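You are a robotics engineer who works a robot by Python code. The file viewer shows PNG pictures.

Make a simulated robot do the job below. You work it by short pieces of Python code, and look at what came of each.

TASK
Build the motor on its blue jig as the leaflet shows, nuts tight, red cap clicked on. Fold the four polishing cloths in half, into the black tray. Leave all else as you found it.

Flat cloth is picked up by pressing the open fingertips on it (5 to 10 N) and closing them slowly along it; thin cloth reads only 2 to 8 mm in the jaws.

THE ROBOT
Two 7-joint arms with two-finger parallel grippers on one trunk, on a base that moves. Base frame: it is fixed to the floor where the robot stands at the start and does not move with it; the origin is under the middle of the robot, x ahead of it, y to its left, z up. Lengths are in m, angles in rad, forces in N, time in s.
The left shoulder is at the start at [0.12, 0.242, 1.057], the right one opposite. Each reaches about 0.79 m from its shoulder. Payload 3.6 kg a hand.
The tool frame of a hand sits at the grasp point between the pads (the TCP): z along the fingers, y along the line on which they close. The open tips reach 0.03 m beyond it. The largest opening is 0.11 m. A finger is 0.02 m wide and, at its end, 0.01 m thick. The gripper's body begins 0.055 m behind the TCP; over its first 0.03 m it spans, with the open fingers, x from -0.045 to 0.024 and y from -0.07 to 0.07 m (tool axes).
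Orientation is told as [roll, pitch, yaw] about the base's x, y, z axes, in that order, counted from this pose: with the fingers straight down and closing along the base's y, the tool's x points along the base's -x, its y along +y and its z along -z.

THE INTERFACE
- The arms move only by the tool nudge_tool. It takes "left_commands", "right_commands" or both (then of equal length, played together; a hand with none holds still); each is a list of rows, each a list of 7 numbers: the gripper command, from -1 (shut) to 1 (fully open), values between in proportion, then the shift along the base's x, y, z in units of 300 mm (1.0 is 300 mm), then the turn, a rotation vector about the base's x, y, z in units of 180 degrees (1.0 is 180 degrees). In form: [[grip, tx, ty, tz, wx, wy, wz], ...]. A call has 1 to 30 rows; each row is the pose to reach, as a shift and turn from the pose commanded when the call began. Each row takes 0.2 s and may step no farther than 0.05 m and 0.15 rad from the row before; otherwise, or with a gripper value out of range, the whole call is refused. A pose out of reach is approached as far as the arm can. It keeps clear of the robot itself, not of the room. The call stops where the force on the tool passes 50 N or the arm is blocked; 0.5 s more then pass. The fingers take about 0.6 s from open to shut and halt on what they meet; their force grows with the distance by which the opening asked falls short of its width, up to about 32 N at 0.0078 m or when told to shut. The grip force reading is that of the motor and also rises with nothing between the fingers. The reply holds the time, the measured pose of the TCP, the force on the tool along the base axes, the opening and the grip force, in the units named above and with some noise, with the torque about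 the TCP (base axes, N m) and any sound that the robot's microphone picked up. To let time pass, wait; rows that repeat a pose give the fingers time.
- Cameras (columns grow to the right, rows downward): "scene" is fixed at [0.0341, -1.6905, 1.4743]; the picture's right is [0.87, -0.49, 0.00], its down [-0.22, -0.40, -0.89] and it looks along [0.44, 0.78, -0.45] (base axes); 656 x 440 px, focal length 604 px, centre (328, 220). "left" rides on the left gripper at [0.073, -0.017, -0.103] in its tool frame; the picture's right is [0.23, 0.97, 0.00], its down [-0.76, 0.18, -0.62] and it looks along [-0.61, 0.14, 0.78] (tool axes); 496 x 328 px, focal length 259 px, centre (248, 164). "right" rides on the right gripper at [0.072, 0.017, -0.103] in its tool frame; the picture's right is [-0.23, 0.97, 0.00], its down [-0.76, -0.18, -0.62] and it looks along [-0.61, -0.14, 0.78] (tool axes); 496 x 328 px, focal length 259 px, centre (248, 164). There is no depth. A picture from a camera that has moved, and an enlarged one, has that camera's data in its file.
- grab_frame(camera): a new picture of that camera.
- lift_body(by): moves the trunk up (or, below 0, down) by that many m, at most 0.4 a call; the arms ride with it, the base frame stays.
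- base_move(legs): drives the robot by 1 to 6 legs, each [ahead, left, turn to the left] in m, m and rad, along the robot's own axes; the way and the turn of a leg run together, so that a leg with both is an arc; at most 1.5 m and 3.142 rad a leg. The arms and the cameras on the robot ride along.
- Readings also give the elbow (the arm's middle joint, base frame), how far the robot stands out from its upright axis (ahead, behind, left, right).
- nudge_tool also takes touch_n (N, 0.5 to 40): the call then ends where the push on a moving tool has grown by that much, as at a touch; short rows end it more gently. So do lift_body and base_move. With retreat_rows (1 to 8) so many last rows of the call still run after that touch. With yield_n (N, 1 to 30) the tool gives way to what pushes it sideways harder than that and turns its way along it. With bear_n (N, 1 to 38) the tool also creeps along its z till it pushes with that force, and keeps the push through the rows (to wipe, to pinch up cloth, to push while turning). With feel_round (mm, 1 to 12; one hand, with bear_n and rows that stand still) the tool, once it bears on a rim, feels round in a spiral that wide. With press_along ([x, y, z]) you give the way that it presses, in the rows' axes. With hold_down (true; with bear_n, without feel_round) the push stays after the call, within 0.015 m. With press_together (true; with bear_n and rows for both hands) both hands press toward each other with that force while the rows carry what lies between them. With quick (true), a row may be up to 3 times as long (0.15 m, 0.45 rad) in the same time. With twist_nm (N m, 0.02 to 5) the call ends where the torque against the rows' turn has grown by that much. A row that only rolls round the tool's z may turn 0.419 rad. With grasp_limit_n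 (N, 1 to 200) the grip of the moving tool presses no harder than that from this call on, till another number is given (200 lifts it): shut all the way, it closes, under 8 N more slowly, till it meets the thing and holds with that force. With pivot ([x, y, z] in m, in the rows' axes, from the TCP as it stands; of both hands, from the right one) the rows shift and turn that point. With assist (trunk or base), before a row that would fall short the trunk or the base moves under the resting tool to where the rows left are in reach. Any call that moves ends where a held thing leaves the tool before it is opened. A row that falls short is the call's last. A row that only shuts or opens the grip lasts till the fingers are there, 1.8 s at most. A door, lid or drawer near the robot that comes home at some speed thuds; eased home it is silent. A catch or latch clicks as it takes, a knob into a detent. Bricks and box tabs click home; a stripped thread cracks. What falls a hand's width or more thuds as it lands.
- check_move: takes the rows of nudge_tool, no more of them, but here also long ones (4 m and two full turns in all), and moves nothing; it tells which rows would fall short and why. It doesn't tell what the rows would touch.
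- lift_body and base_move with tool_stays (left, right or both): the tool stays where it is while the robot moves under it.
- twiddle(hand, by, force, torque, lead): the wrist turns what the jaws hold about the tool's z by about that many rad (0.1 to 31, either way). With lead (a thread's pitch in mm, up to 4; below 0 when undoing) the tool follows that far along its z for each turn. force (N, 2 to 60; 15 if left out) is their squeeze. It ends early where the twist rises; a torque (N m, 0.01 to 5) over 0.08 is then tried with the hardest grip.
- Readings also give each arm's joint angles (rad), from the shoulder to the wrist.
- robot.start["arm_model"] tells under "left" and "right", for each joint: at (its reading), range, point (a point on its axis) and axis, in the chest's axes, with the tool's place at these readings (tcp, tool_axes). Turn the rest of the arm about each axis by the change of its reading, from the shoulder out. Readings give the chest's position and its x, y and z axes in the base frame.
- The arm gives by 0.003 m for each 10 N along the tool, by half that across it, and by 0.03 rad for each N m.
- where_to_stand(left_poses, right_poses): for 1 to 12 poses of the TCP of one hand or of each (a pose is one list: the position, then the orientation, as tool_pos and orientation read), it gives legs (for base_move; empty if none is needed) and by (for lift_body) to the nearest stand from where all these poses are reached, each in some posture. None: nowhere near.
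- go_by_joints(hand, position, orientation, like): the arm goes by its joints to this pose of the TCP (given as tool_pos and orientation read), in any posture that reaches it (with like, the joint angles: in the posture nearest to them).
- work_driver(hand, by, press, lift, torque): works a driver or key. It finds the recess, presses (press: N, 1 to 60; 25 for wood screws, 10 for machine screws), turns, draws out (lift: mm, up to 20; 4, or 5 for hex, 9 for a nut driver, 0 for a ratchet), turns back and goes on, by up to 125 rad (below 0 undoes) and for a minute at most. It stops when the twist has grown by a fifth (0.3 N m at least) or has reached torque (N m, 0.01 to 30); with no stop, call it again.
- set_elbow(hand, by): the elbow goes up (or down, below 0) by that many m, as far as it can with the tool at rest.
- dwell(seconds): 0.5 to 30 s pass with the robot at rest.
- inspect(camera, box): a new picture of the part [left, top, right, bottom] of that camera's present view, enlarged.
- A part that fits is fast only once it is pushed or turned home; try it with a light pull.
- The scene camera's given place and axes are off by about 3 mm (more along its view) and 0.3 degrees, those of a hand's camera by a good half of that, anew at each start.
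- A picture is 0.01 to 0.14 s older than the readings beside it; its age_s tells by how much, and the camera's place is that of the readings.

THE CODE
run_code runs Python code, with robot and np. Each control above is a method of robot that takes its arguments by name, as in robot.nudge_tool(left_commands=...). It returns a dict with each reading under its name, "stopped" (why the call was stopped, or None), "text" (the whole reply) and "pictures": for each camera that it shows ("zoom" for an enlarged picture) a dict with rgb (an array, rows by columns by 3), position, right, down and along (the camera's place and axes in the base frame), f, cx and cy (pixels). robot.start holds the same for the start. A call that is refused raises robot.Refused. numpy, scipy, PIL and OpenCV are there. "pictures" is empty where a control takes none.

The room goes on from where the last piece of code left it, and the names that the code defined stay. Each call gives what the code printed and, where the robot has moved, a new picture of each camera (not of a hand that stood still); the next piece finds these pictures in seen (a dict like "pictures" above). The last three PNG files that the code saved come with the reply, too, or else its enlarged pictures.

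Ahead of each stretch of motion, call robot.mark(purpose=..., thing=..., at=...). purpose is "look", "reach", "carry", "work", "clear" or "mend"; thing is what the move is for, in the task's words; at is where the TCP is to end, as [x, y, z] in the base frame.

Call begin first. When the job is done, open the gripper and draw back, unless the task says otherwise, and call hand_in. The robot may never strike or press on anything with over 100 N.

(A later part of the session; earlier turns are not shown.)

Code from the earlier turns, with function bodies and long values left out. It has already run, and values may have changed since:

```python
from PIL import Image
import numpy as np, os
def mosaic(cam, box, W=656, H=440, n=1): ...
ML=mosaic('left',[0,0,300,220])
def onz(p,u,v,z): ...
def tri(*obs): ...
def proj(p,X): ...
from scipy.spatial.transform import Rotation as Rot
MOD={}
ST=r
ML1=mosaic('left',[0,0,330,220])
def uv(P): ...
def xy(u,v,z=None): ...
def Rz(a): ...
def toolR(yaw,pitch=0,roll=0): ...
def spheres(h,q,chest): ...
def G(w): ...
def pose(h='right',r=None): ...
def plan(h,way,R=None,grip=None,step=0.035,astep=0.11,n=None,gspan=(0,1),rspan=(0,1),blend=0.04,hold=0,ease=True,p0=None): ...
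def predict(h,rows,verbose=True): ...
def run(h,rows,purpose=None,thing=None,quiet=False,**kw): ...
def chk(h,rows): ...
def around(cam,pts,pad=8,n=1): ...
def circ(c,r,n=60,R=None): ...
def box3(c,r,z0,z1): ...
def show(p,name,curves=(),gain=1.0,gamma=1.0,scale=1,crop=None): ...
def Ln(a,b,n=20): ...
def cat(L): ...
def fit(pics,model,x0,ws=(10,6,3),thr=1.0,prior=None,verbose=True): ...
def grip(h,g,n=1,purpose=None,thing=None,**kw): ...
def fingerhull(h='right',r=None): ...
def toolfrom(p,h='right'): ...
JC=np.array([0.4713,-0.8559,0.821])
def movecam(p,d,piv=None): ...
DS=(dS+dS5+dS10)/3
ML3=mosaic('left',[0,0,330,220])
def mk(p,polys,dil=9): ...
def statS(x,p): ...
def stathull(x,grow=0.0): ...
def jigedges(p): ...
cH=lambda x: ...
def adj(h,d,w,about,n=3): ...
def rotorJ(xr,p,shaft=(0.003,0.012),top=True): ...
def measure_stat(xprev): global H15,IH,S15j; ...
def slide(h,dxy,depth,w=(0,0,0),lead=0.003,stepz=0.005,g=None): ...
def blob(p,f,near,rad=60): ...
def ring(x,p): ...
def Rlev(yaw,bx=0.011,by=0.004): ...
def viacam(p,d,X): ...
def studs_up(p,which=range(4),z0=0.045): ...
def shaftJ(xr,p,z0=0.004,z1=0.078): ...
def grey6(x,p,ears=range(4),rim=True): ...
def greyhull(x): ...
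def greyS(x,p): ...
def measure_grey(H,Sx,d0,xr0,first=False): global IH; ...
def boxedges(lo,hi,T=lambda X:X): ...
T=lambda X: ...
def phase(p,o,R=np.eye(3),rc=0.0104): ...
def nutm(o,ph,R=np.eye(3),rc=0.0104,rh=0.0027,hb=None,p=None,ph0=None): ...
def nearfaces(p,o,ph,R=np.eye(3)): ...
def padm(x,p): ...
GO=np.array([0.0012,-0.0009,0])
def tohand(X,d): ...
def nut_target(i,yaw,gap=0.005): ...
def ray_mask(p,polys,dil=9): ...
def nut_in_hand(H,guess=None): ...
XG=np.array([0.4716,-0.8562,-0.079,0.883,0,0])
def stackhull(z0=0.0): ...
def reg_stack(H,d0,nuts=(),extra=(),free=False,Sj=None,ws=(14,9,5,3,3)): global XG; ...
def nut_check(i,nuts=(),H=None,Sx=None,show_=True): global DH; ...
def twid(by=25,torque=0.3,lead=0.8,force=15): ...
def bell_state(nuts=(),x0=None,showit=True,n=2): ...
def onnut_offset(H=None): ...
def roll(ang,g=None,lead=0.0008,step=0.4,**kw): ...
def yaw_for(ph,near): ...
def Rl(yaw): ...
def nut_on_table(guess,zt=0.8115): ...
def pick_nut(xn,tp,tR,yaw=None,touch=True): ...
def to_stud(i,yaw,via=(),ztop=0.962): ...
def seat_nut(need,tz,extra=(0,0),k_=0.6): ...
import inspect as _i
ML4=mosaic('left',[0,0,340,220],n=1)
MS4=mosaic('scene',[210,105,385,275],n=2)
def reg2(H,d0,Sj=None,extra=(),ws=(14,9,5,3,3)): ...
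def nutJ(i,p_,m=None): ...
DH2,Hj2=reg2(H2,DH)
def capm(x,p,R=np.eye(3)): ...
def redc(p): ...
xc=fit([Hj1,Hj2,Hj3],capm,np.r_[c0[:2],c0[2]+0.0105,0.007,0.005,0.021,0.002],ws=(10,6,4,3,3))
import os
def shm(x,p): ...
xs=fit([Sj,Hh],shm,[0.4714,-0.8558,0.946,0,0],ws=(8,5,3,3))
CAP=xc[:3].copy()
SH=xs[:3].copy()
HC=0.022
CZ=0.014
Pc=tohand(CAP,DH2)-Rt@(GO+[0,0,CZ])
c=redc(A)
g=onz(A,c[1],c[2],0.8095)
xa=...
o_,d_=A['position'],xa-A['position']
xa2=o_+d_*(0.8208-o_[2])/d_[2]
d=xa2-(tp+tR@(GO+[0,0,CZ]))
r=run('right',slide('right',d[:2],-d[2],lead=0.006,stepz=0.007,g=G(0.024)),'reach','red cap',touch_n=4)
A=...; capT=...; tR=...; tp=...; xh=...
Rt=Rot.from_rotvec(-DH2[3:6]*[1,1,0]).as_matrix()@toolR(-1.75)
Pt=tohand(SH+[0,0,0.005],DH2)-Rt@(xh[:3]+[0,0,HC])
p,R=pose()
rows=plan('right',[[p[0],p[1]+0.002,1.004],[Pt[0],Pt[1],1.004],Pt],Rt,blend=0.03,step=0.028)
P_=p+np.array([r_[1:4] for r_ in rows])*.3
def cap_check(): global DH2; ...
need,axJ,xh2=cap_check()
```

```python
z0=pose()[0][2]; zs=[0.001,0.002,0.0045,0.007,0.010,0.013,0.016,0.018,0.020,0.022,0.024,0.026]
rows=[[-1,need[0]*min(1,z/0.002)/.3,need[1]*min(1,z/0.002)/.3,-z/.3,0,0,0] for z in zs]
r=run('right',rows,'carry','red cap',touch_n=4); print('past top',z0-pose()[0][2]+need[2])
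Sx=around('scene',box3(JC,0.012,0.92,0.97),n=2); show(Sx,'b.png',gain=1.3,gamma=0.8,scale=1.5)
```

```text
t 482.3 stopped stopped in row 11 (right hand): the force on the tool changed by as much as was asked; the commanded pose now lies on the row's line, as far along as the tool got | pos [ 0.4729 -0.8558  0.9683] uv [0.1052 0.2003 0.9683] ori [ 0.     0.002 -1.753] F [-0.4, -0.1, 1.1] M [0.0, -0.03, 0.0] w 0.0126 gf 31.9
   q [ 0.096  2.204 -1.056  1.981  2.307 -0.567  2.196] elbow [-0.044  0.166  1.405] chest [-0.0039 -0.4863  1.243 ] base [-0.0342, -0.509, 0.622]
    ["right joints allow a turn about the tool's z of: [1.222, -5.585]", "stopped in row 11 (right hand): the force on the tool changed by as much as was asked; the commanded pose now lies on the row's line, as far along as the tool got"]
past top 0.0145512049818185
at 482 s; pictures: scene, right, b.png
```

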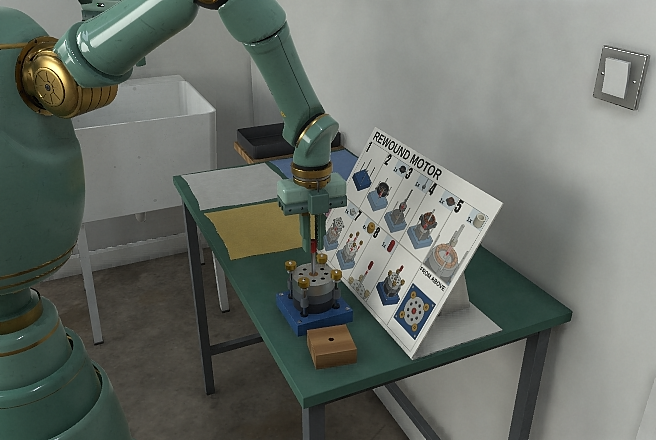

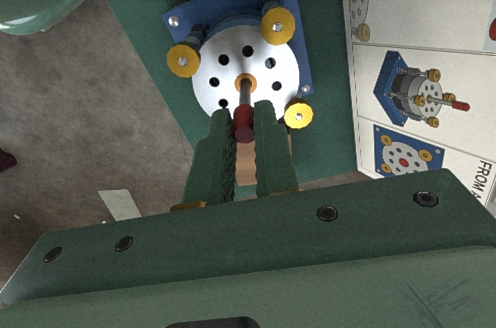

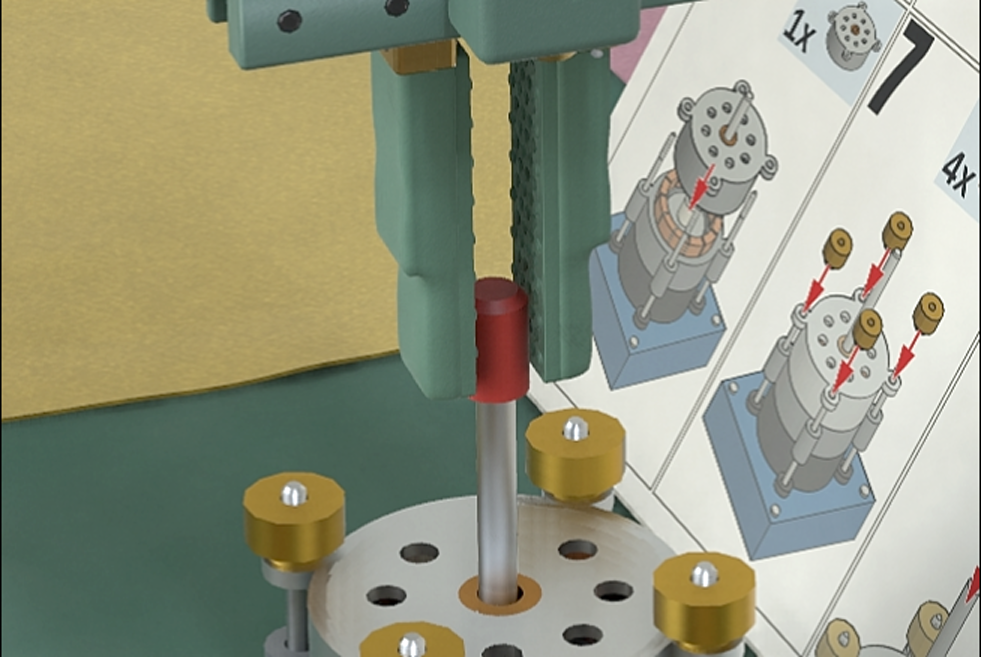

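```python
z1=pose()[0][2]
rows=[[-1,0,0,-z/.3,0,0,0] for z in np.arange(1,13)*0.0014]
r=run('right',rows,'work','red cap',touch_n=34); print('went',z1-pose()[0][2]); print(r['text'])
Sx=around('scene',box3(JC,0.012,0.92,0.97),n=2); Sj=movecam(Sx,DS); Sj['mask']=mk(Sj,fingerhull()[:1],3)
def cap_scene(Sj,z=0.951):
    x=fit(Sj,lambda x,p:capm(np.r_[x,0.007,0.005,HC,0.002],p),[SH[0],SH[1],z],ws=(10,6,4,3,3),prior=lambda x:(x[:2]-SH[:2])/0.0002)
    show(Sj,'b.png',[cat(capm(np.r_[x,0.007,0.005,HC,0.002],Sj))[0]],gain=1.3,gamma=0.8,scale=2); print('cap top over shaft top',x[2]-SH[2]); return x
Sj['mask']=None; xcs=cap_scene(Sj)
```

```text
t 485.2 stopped None | pos [ 0.473  -0.8556  0.9635] uv [0.1053 0.2005 0.9635] ori [ 0.007  0.    -1.752] F [-1.5, -0.7, 30.5] M [0.0, 0.05, -0.02] w 0.0129 gf 32.0
   q [ 0.079  2.187 -1.049  1.97   2.288 -0.55   2.203] elbow [-0.04   0.167  1.401] chest [-0.0063 -0.4849  1.2429] base [-0.0342, -0.509, 0.622]
    ["right joints allow a turn about the tool's z of: [1.222, -5.585]", 'heard: snap']
went 0.0048000000000000265
time: 485.2
left_tool_pos: [0.2779, -0.3588, 1.2209]
left_orientation: [0.001, 0.004, 0.623]
left_force: [0.0, 0.3, 0.1]
left_moment: [-0.04, 0.0, -0.02]
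left_grip_width: 0.1099
left_grasp_force: 0.0
left_joint angles: [2.386, 0.021, -1.754, 1.642, 2.796, -1.681, 1.995]
left_elbow: [0.0778, -0.1561, 1.441]
right_tool_pos: [0.473, -0.8556, 0.9635]
right_orientation: [0.007, 0.0, -1.752]
right_force: [-1.5, -0.7, 30.5]
right_moment: [0.0, 0.05, -0.02]
right_grip_width: 0.0129
right_grasp_force: 32.0
right_joint angles: [0.079, 2.187, -1.049, 1.97, 2.288, -0.55, 2.203]
right_elbow: [0.3259, -0.8778, 1.4011]
right joints allow a turn about the tool's z of: [1.222, -5.585]
trunk travel left (down, up): [-0.356, 0.407]
robot x, y, heading: [-0.0342, -0.509, 0.622]
stands out: [0.4, 0.31, 0.3, 0.64]
chest position: [-0.0063, -0.4849, 1.2429]
chest axes: [[0.8064, 0.5826, -0.1011], [-0.5858, 0.8105, -0.0021], [0.0807, 0.0609, 0.9949]]
heard: snap
fit [ 0.4712 -0.856   0.9531] n 84 inl 72 med 0.26
cap top over shaft top 0.006505123386687961
at 485 s; pictures: scene, right, b.png
```

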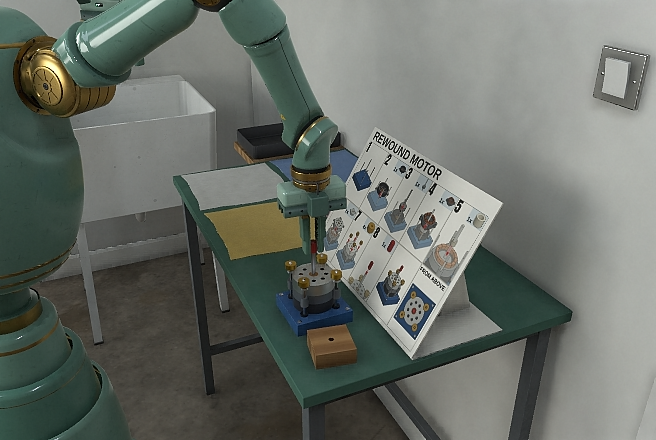

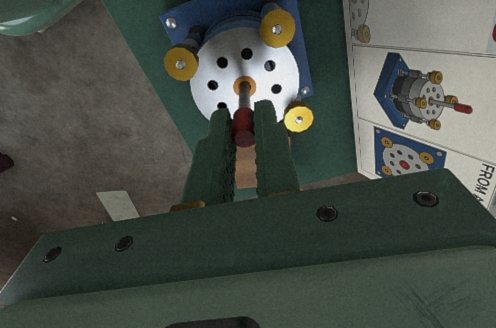

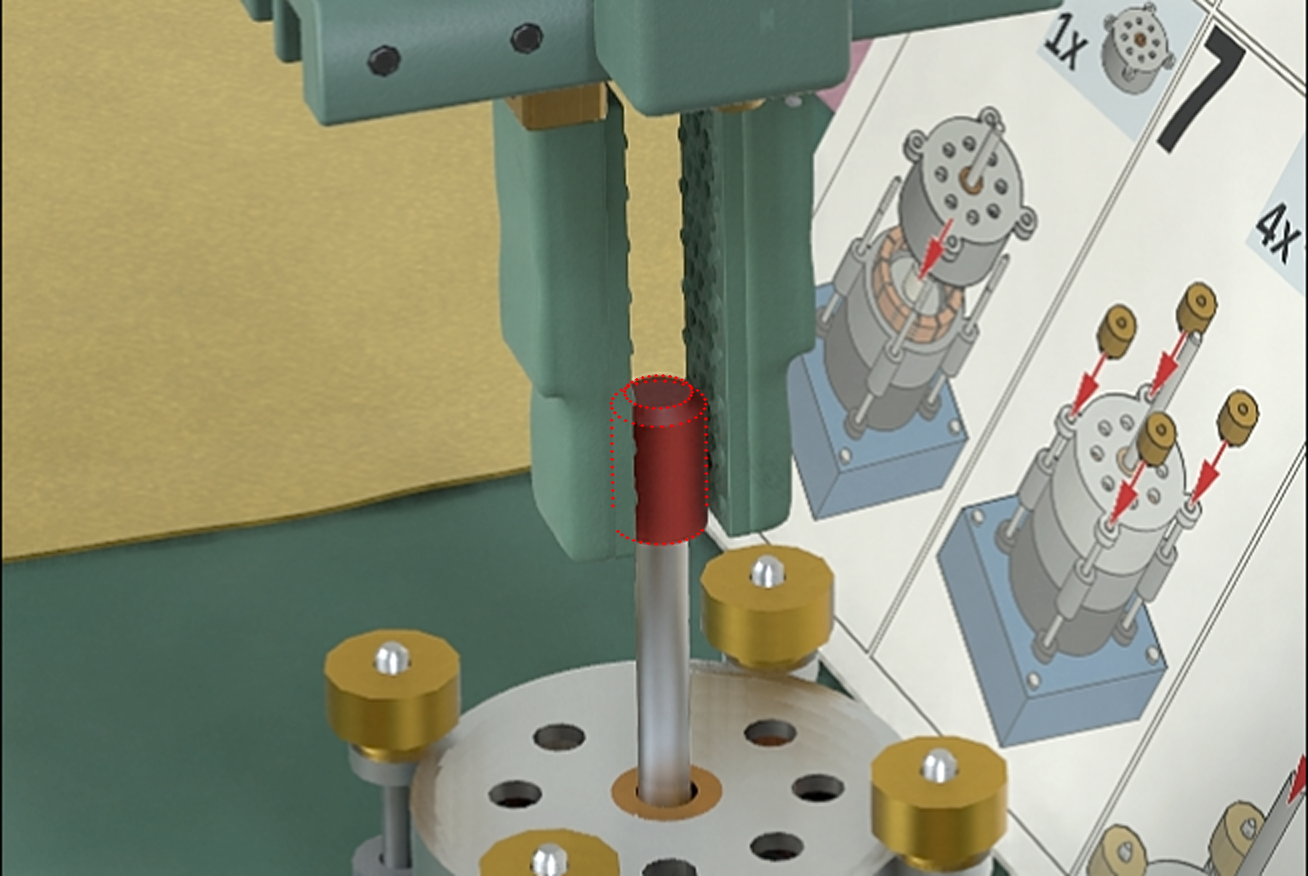

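```python
r=run('right',[[-1,0,0,z/.3,0,0,0] for z in (0.004,0.008,0.011)],'work','red cap')
z2=pose()[0][2]
r=run('right',[[-1,0,0,z/.3,0,0,0] for z in np.arange(1,8)*0.0008],'work','red cap',touch_n=3.5); print('rose',pose()[0][2]-z2)
Sx=around('scene',box3(JC,0.012,0.92,0.97),n=2); Sj=movecam(Sx,DS); Sj['mask']=None; xcs=cap_scene(Sj,0.953)
```

```text
t 486.1 stopped None | pos [ 0.4734 -0.8561  0.963 ] uv [0.1058 0.2    0.963 ] ori [ 0.     0.002 -1.752] F [-0.5, 0.4, 1.5] M [0.01, 0.02, -0.01] w 0.0126 gf 32.2
   q [ 0.084  2.192 -1.052  1.974  2.297 -0.557  2.199] elbow [-0.041  0.166  1.401] chest [-0.0037 -0.4862  1.2425] base [-0.0342, -0.509, 0.622]
    ["right joints allow a turn about the tool's z of: [1.222, -5.585]"]
t 487.7 stopped stopped in row 5 (right hand): the force on the tool changed by as much as was asked; the commanded pose now lies on the row's line, as far along as the tool got | pos [ 0.4732 -0.8562  0.964 ] uv [0.1056 0.1999 0.964 ] ori [ 0.     0.002 -1.752] F [-0.2, 0.0, -2.5] M [-0.01, -0.03, 0.0] w 0.0126 gf 31.9
   q [ 0.086  2.194 -1.052  1.977  2.297 -0.557  2.199] elbow [-0.041  0.166  1.402] chest [-0.0036 -0.4864  1.2427] base [-0.0342, -0.509, 0.622]
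    ["right joints allow a turn about the tool's z of: [1.222, -5.585]", "stopped in row 5 (right hand): the force on the tool changed by as much as was asked; the commanded pose now lies on the row's line, as far along as the tool got"]
rose 0.0010000000000000009
fit [ 0.4713 -0.856   0.9537] n 83 inl 64 med 0.37
cap top over shaft top 0.007131324309225251
at 488 s; pictures: scene, b.png
```

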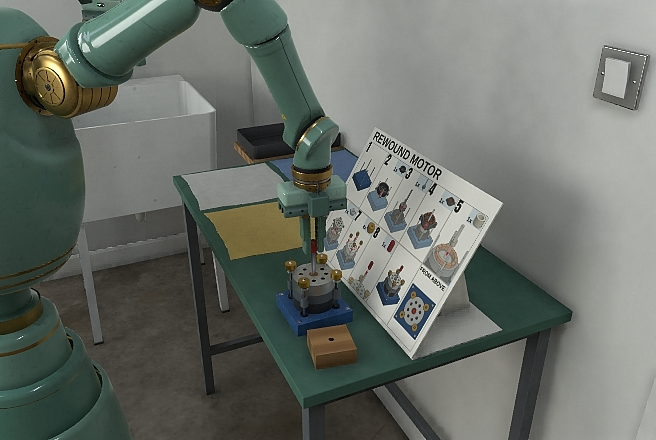

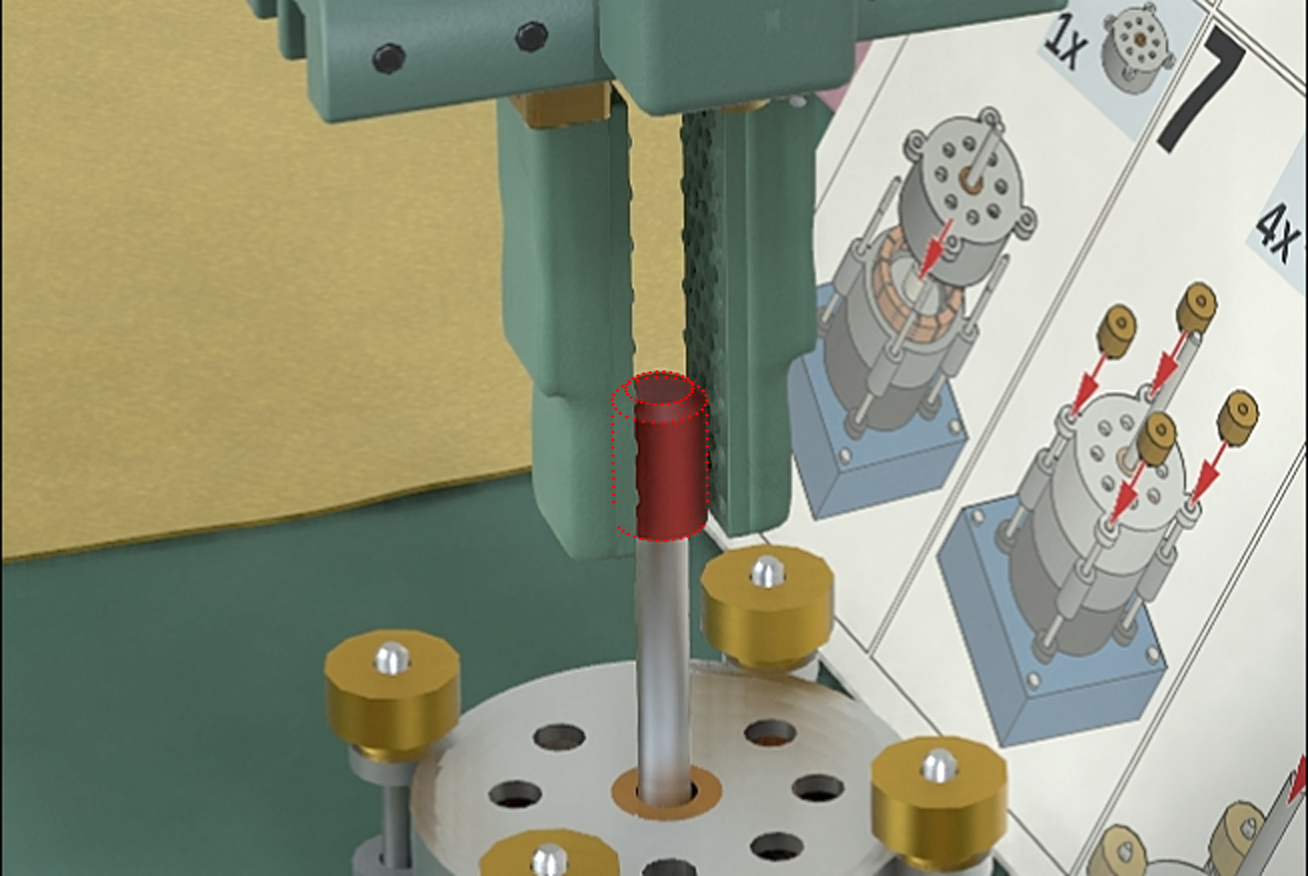

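```python
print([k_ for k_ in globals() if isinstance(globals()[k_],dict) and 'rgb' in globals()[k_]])
for n_ in ('M0','ML1','ML2','ML3','ML4','MS4'): 
    p_=globals()[n_]; print(n_,p_['rgb'].shape,uv(p_['position']).round(3))
ML5=mosaic('left',[0,0,496,260],n=1)
show(ML5,'a.png',scale=0.5,gain=1.1)
S0=robot.start['pictures']['scene']; show(S0,'b.png',scale=2,gain=1.1)
for h in ('left','right'):
    print(h,MOD[h]['pt'].round(3),MOD[h]['tcp'].round(3),MOD[h]['rng'].round(2).T, MOD[h]['at'])
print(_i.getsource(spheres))
```

```text
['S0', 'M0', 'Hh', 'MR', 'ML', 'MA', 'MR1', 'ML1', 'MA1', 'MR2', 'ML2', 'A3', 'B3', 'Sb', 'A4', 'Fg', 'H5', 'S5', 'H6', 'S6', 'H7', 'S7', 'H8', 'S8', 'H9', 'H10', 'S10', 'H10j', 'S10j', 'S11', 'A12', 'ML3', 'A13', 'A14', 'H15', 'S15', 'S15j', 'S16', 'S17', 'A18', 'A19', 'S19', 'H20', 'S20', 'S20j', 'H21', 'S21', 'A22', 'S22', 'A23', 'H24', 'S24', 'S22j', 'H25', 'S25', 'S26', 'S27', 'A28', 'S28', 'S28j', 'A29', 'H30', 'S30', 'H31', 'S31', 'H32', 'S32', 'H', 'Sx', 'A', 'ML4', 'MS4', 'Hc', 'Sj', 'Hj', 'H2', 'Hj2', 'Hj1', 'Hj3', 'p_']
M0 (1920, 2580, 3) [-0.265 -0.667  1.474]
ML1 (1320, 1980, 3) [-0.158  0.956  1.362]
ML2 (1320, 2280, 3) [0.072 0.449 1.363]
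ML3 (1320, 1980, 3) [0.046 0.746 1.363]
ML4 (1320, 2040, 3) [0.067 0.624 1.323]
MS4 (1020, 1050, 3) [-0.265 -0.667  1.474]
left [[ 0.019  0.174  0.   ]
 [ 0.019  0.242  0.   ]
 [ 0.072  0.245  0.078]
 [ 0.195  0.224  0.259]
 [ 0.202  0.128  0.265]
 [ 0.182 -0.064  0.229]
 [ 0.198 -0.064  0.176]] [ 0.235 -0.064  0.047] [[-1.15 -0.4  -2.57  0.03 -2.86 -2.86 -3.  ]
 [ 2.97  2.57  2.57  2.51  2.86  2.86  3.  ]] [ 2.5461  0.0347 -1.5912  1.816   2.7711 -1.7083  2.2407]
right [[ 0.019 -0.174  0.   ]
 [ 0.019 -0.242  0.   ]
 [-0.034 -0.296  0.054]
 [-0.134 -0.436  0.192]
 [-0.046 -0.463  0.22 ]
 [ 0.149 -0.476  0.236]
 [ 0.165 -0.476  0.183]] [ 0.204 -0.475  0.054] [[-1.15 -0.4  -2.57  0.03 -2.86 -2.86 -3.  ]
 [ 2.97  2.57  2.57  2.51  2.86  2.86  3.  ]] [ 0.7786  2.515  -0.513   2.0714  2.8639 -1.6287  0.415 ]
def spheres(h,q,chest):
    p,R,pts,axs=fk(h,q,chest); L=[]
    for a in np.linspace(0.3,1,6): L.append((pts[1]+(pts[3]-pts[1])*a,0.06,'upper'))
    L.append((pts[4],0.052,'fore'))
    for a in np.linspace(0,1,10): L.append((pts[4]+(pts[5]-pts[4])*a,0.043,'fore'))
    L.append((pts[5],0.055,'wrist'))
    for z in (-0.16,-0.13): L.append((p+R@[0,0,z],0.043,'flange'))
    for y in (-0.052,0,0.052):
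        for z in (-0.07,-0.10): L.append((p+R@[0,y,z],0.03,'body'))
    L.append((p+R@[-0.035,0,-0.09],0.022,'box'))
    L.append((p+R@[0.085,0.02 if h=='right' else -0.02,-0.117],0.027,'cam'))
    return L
at 488 s; pictures: a.png, b.png
```

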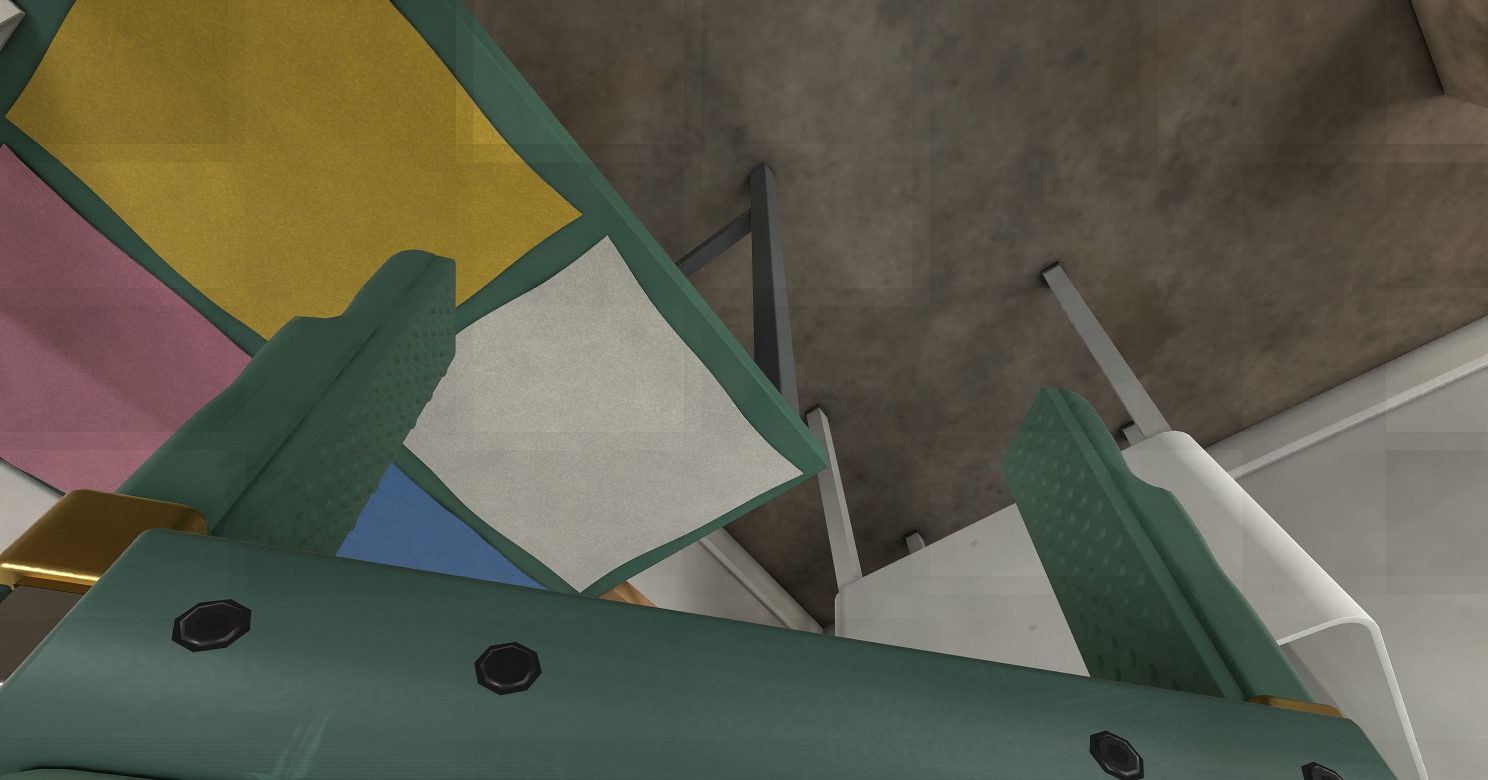

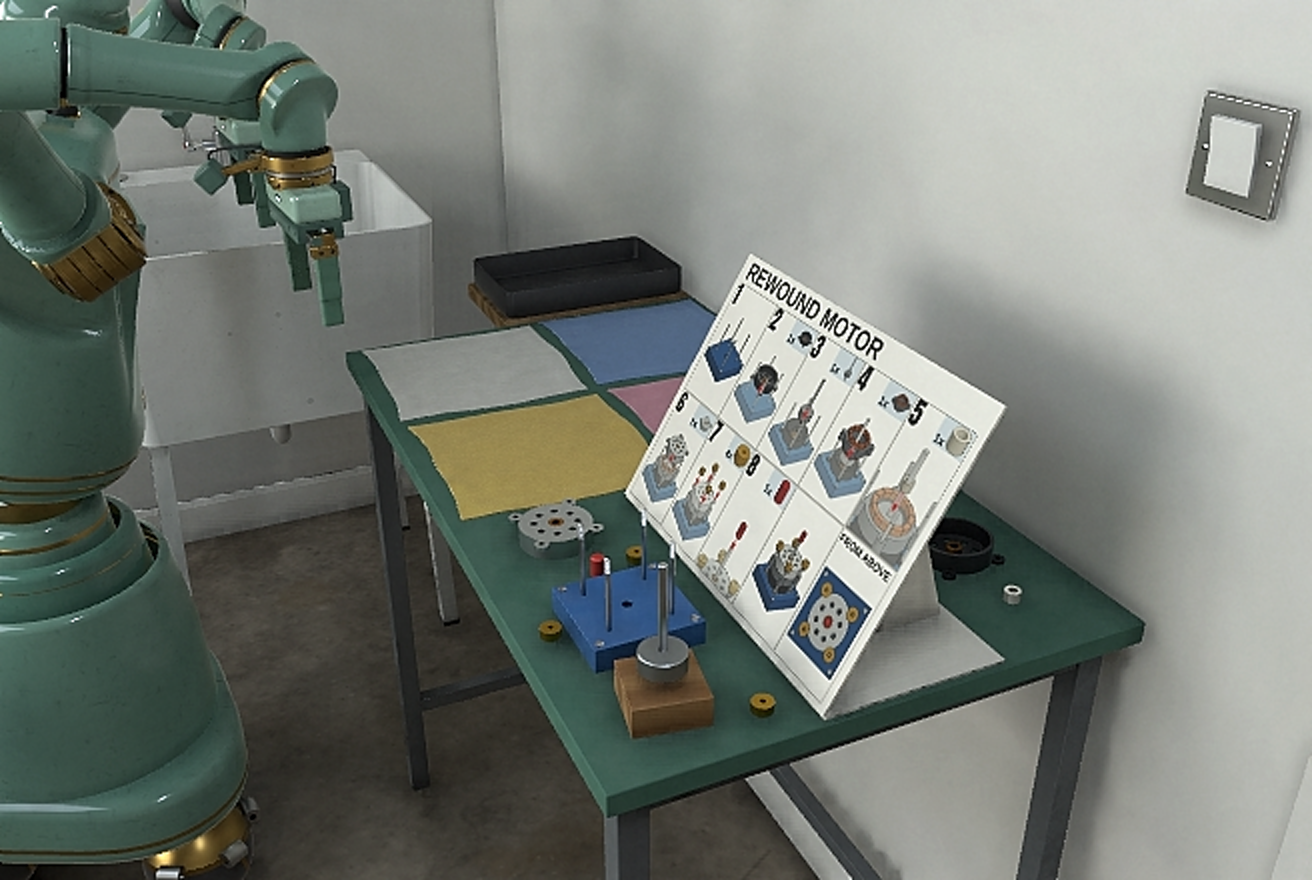

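```python
show(ML1,'a.png',scale=0.7,gain=1.2,gamma=0.85); show(ML3,'b.png',scale=0.7,gain=1.2,gamma=0.85); show(ML,'c.png',scale=0.6,gain=1.2,gamma=0.85)
for nm,(u_,v_) in dict(tableleg=(762,165),sinkFR=(818,410),sinkFL=(1050,268),sinkBL=(1127,430),sinkBR=(913,536),box=(1445,94),box2=(1412,2),skirt=(1488,316),skirt2=(1207,447),corner=(825,628)).items():
    print(nm,uv(onz(ML5,u_*2,v_*2,0)).round(3))
print(uv(ML['position']))
```

```text
tableleg [0.02  0.935 0.   ]
sinkFR [0.203 1.384 0.   ]
sinkFL [-0.289  1.382  0.   ]
sinkBL [-0.279  1.804  0.   ]
sinkBR [0.214 1.798 0.   ]
box [-0.894  1.482  0.   ]
box2 [-0.873  1.314  0.   ]
skirt [-0.906  1.955  0.   ]
skirt2 [-0.399  1.946  0.   ]
corner [0.544 1.939 0.   ]
[-0.1591  0.9557  1.1427]
at 488 s; pictures: a.png, b.png, c.png
```

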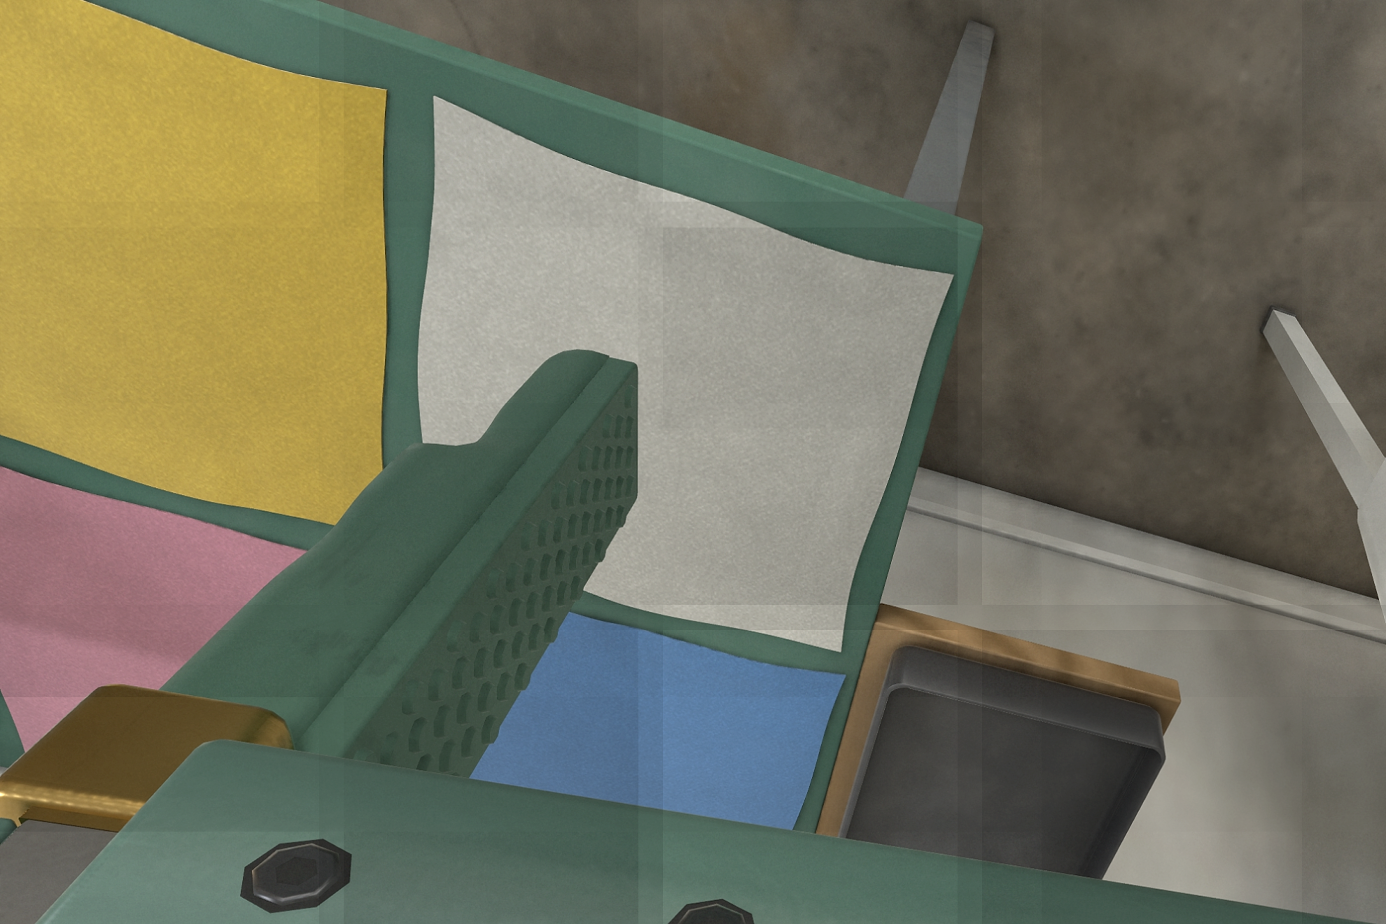

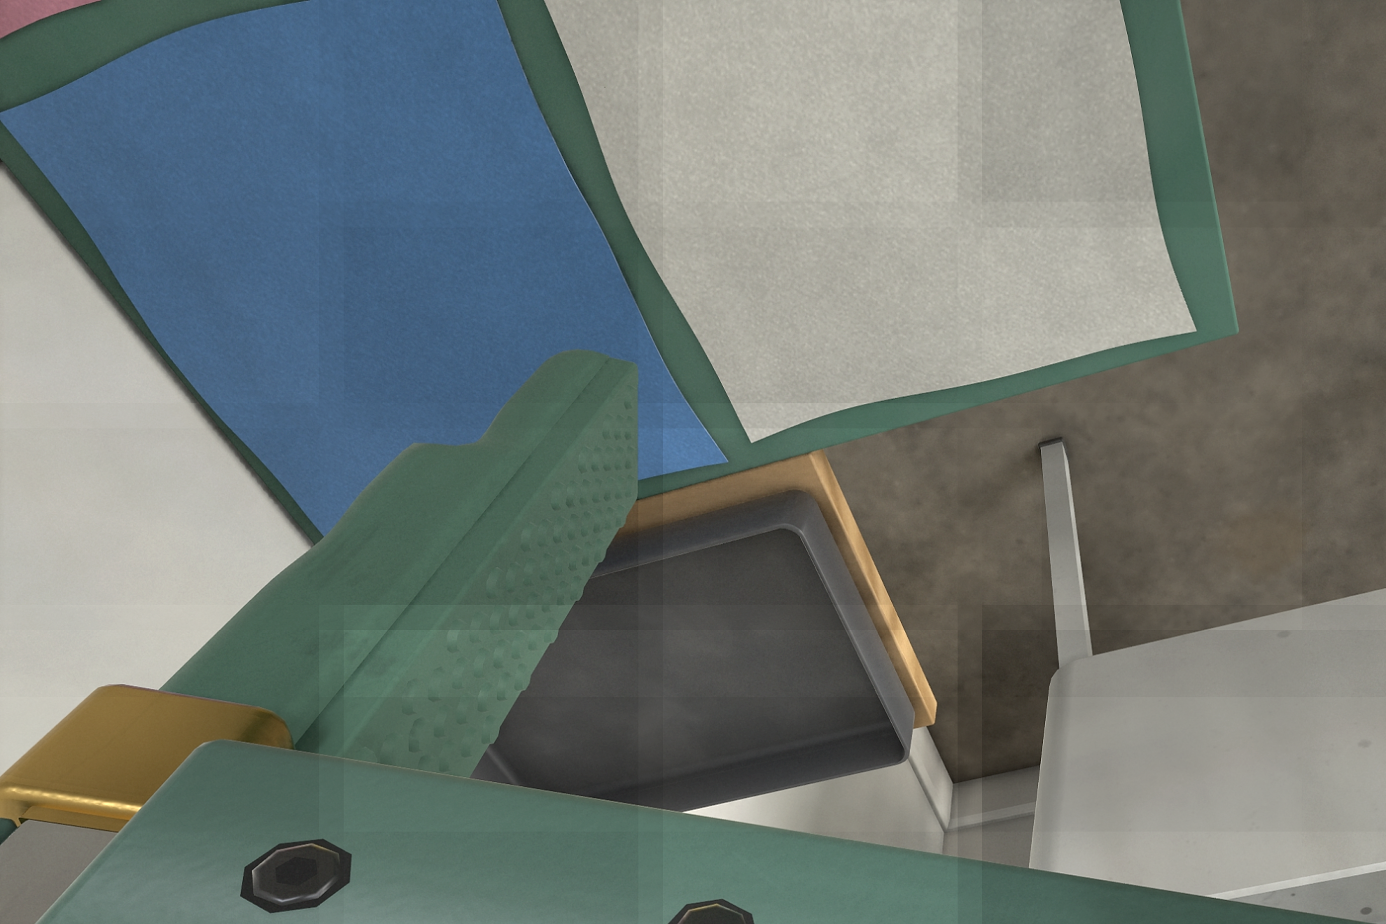

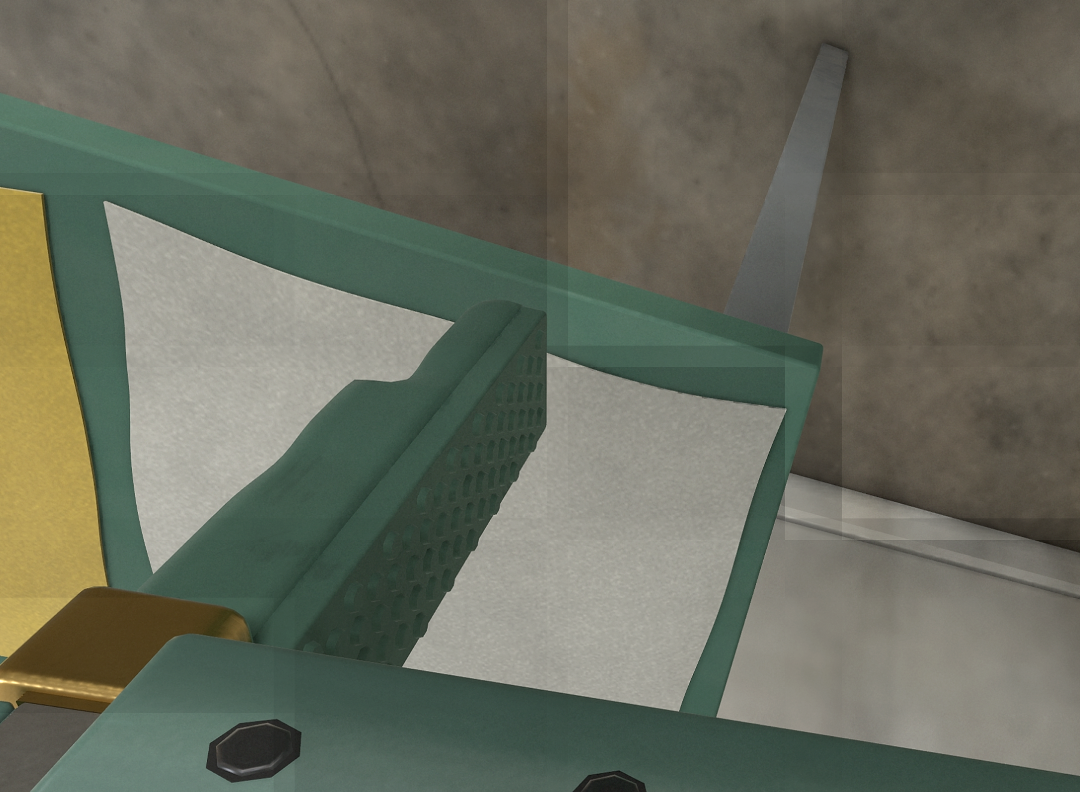

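```python
a=1/0.7
print('rim FR',*[uv(x) if i==0 else x for i,x in enumerate(tri((MS4,268,247),(ML1,897*a,686*a),(ML3,788*a,528*a)))])
print('rim FL',*[uv(x) if i==0 else x for i,x in enumerate(tri((ML1,1163*a,750*a),(ML3,905*a,760*a)))])
print('bot FR',*[uv(x) if i==0 else x for i,x in enumerate(tri((MS4,272,326),(ML1,900*a,648*a),(ML3,803*a,492*a)))])
print('shelf FL',*[uv(x) if i==0 else x for i,x in enumerate(tri((ML1,1180*a,698*a),(ML3,929*a,724*a)))])
def traym(x,p):
    u0,u1,v0,v1,z0,z1,ang=x; c=np.array([(u0+u1)/2,(v0+v1)/2]); Rr=Rz(ang)[:2,:2]
    W=lambda u,v,z:xy(*(c+Rr@(np.array([u,v])-c)),z); e=0.015
    L=[Ln(W(u0+e,v0,z1),W(u1-e,v0,z1),30),Ln(W(u0+e,v1,z1),W(u1-e,v1,z1),30),Ln(W(u0,v0+e,z1),W(u0,v1-e,z1),20),Ln(W(u1,v0+e,z1),W(u1,v1-e,z1),20),Ln(W(u0+e,v0,z0),W(u1-e,v0,z0),30),Ln(W(u0,v0+e,z0),W(u0,v1-e,z0),20)]
    return L
PP=[movecam(MS4,DS),ML1,ML3,ML4]
for p_ in PP: p_['mask']=None
xt=fit(PP,traym,[0.255,0.548,1.003,1.175,0.797,0.838,0],ws=(16,10,6,4,3))
print(xt)
show(PP[0],'a.png',[cat(traym(xt,0))[0]],gain=1.3,gamma=0.7,crop=(150,50,900,360),scale=1); show(ML3,'b.png',[cat(traym(xt,0))[0]],gain=1.3,gamma=0.7,crop=(600,600,1450,1200)); show(ML1,'c.png',[cat(traym(xt,0))[0]],gain=1.3,gamma=0.7,crop=(1100,800,1750,1320))
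```

```text
rim FR [0.2578 0.9969 0.8423] [0.0021, 0.0023, 0.004]
rim FL [0.2621 1.1757 0.8362] [0.0008, 0.0008]
bot FR [0.2574 0.9959 0.8015] [0.0022, 0.0013, 0.0024]
shelf FL [0.255  1.1905 0.7855] [0.0009, 0.0009]
fit [ 0.2565  0.5477  0.9987  1.1775  0.7967  0.8406 -0.0038] n 322 inl 224 med 0.38
[ 0.2565  0.5477  0.9987  1.1775  0.7967  0.8406 -0.0038]
at 488 s; pictures: a.png, b.png, c.png
```

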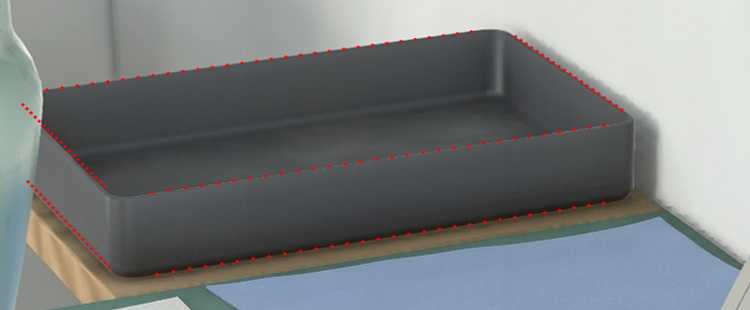

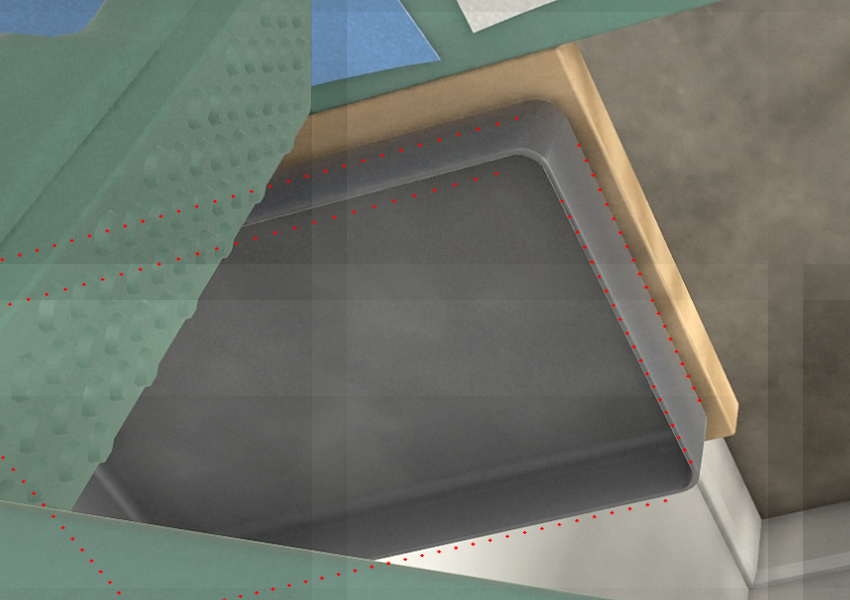

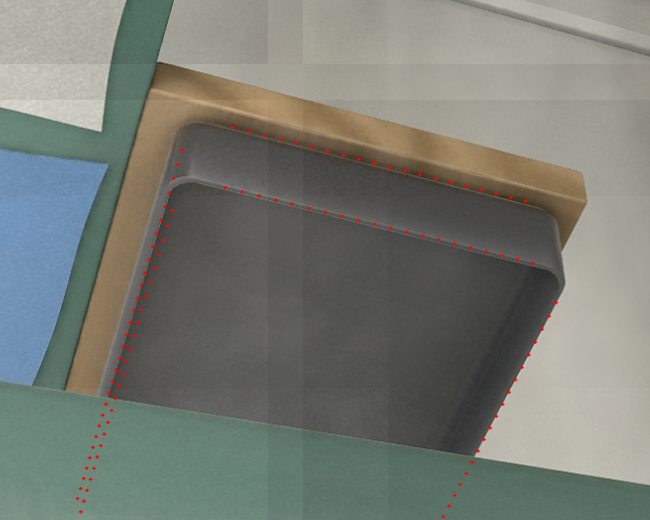

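```python
print([l for l in robot.start['text'].split('\n') if l.startswith(('stands','trunk'))])
S0=robot.start['pictures']['scene']
show(S0,'a.png',[(circ([0,0,0.15],0.31,120),0),(circ([0,0,0.15],0.25,120),1),(circ([0,0,0.0],0.31,120),2),(circ([0,0,0.45],0.2,120),3)],scale=3,gain=1.2,crop=(0,600,700,1320))
Rr=robot.grab_frame(camera='right')['pictures']['right']; b=ST['robot x, y, heading']
show(Rr,'b.png',[(circ([b[0],b[1],0.15],0.31,240),0),(circ([b[0],b[1],0.15],0.25,240),1)],scale=3,gain=1.3,crop=(0,0,700,600))
Lr=robot.start['pictures']['left']; Rs_=robot.start['pictures']['right']
show(Lr,'t1.png',[(circ([0,0,0.15],0.31,240),0),(circ([0,0,0.15],0.25,240),1)],scale=2,gain=1.3); show(Rs_,'t2.png',[(circ([0,0,0.15],0.31,240),0),(circ([0,0,0.15],0.25,240),1)],scale=2,gain=1.3)
Image.fromarray(np.hstack([np.array(Image.open('t1.png')),np.array(Image.open('t2.png'))])).save('c.png'); os.remove('t1.png'); os.remove('t2.png')
```

```text
['trunk travel left (down, up): [-0.175, 0.588]', 'stands out: [0.43, 0.27, 0.3, 0.55]']
at 488 s; pictures: a.png, b.png, c.png
```

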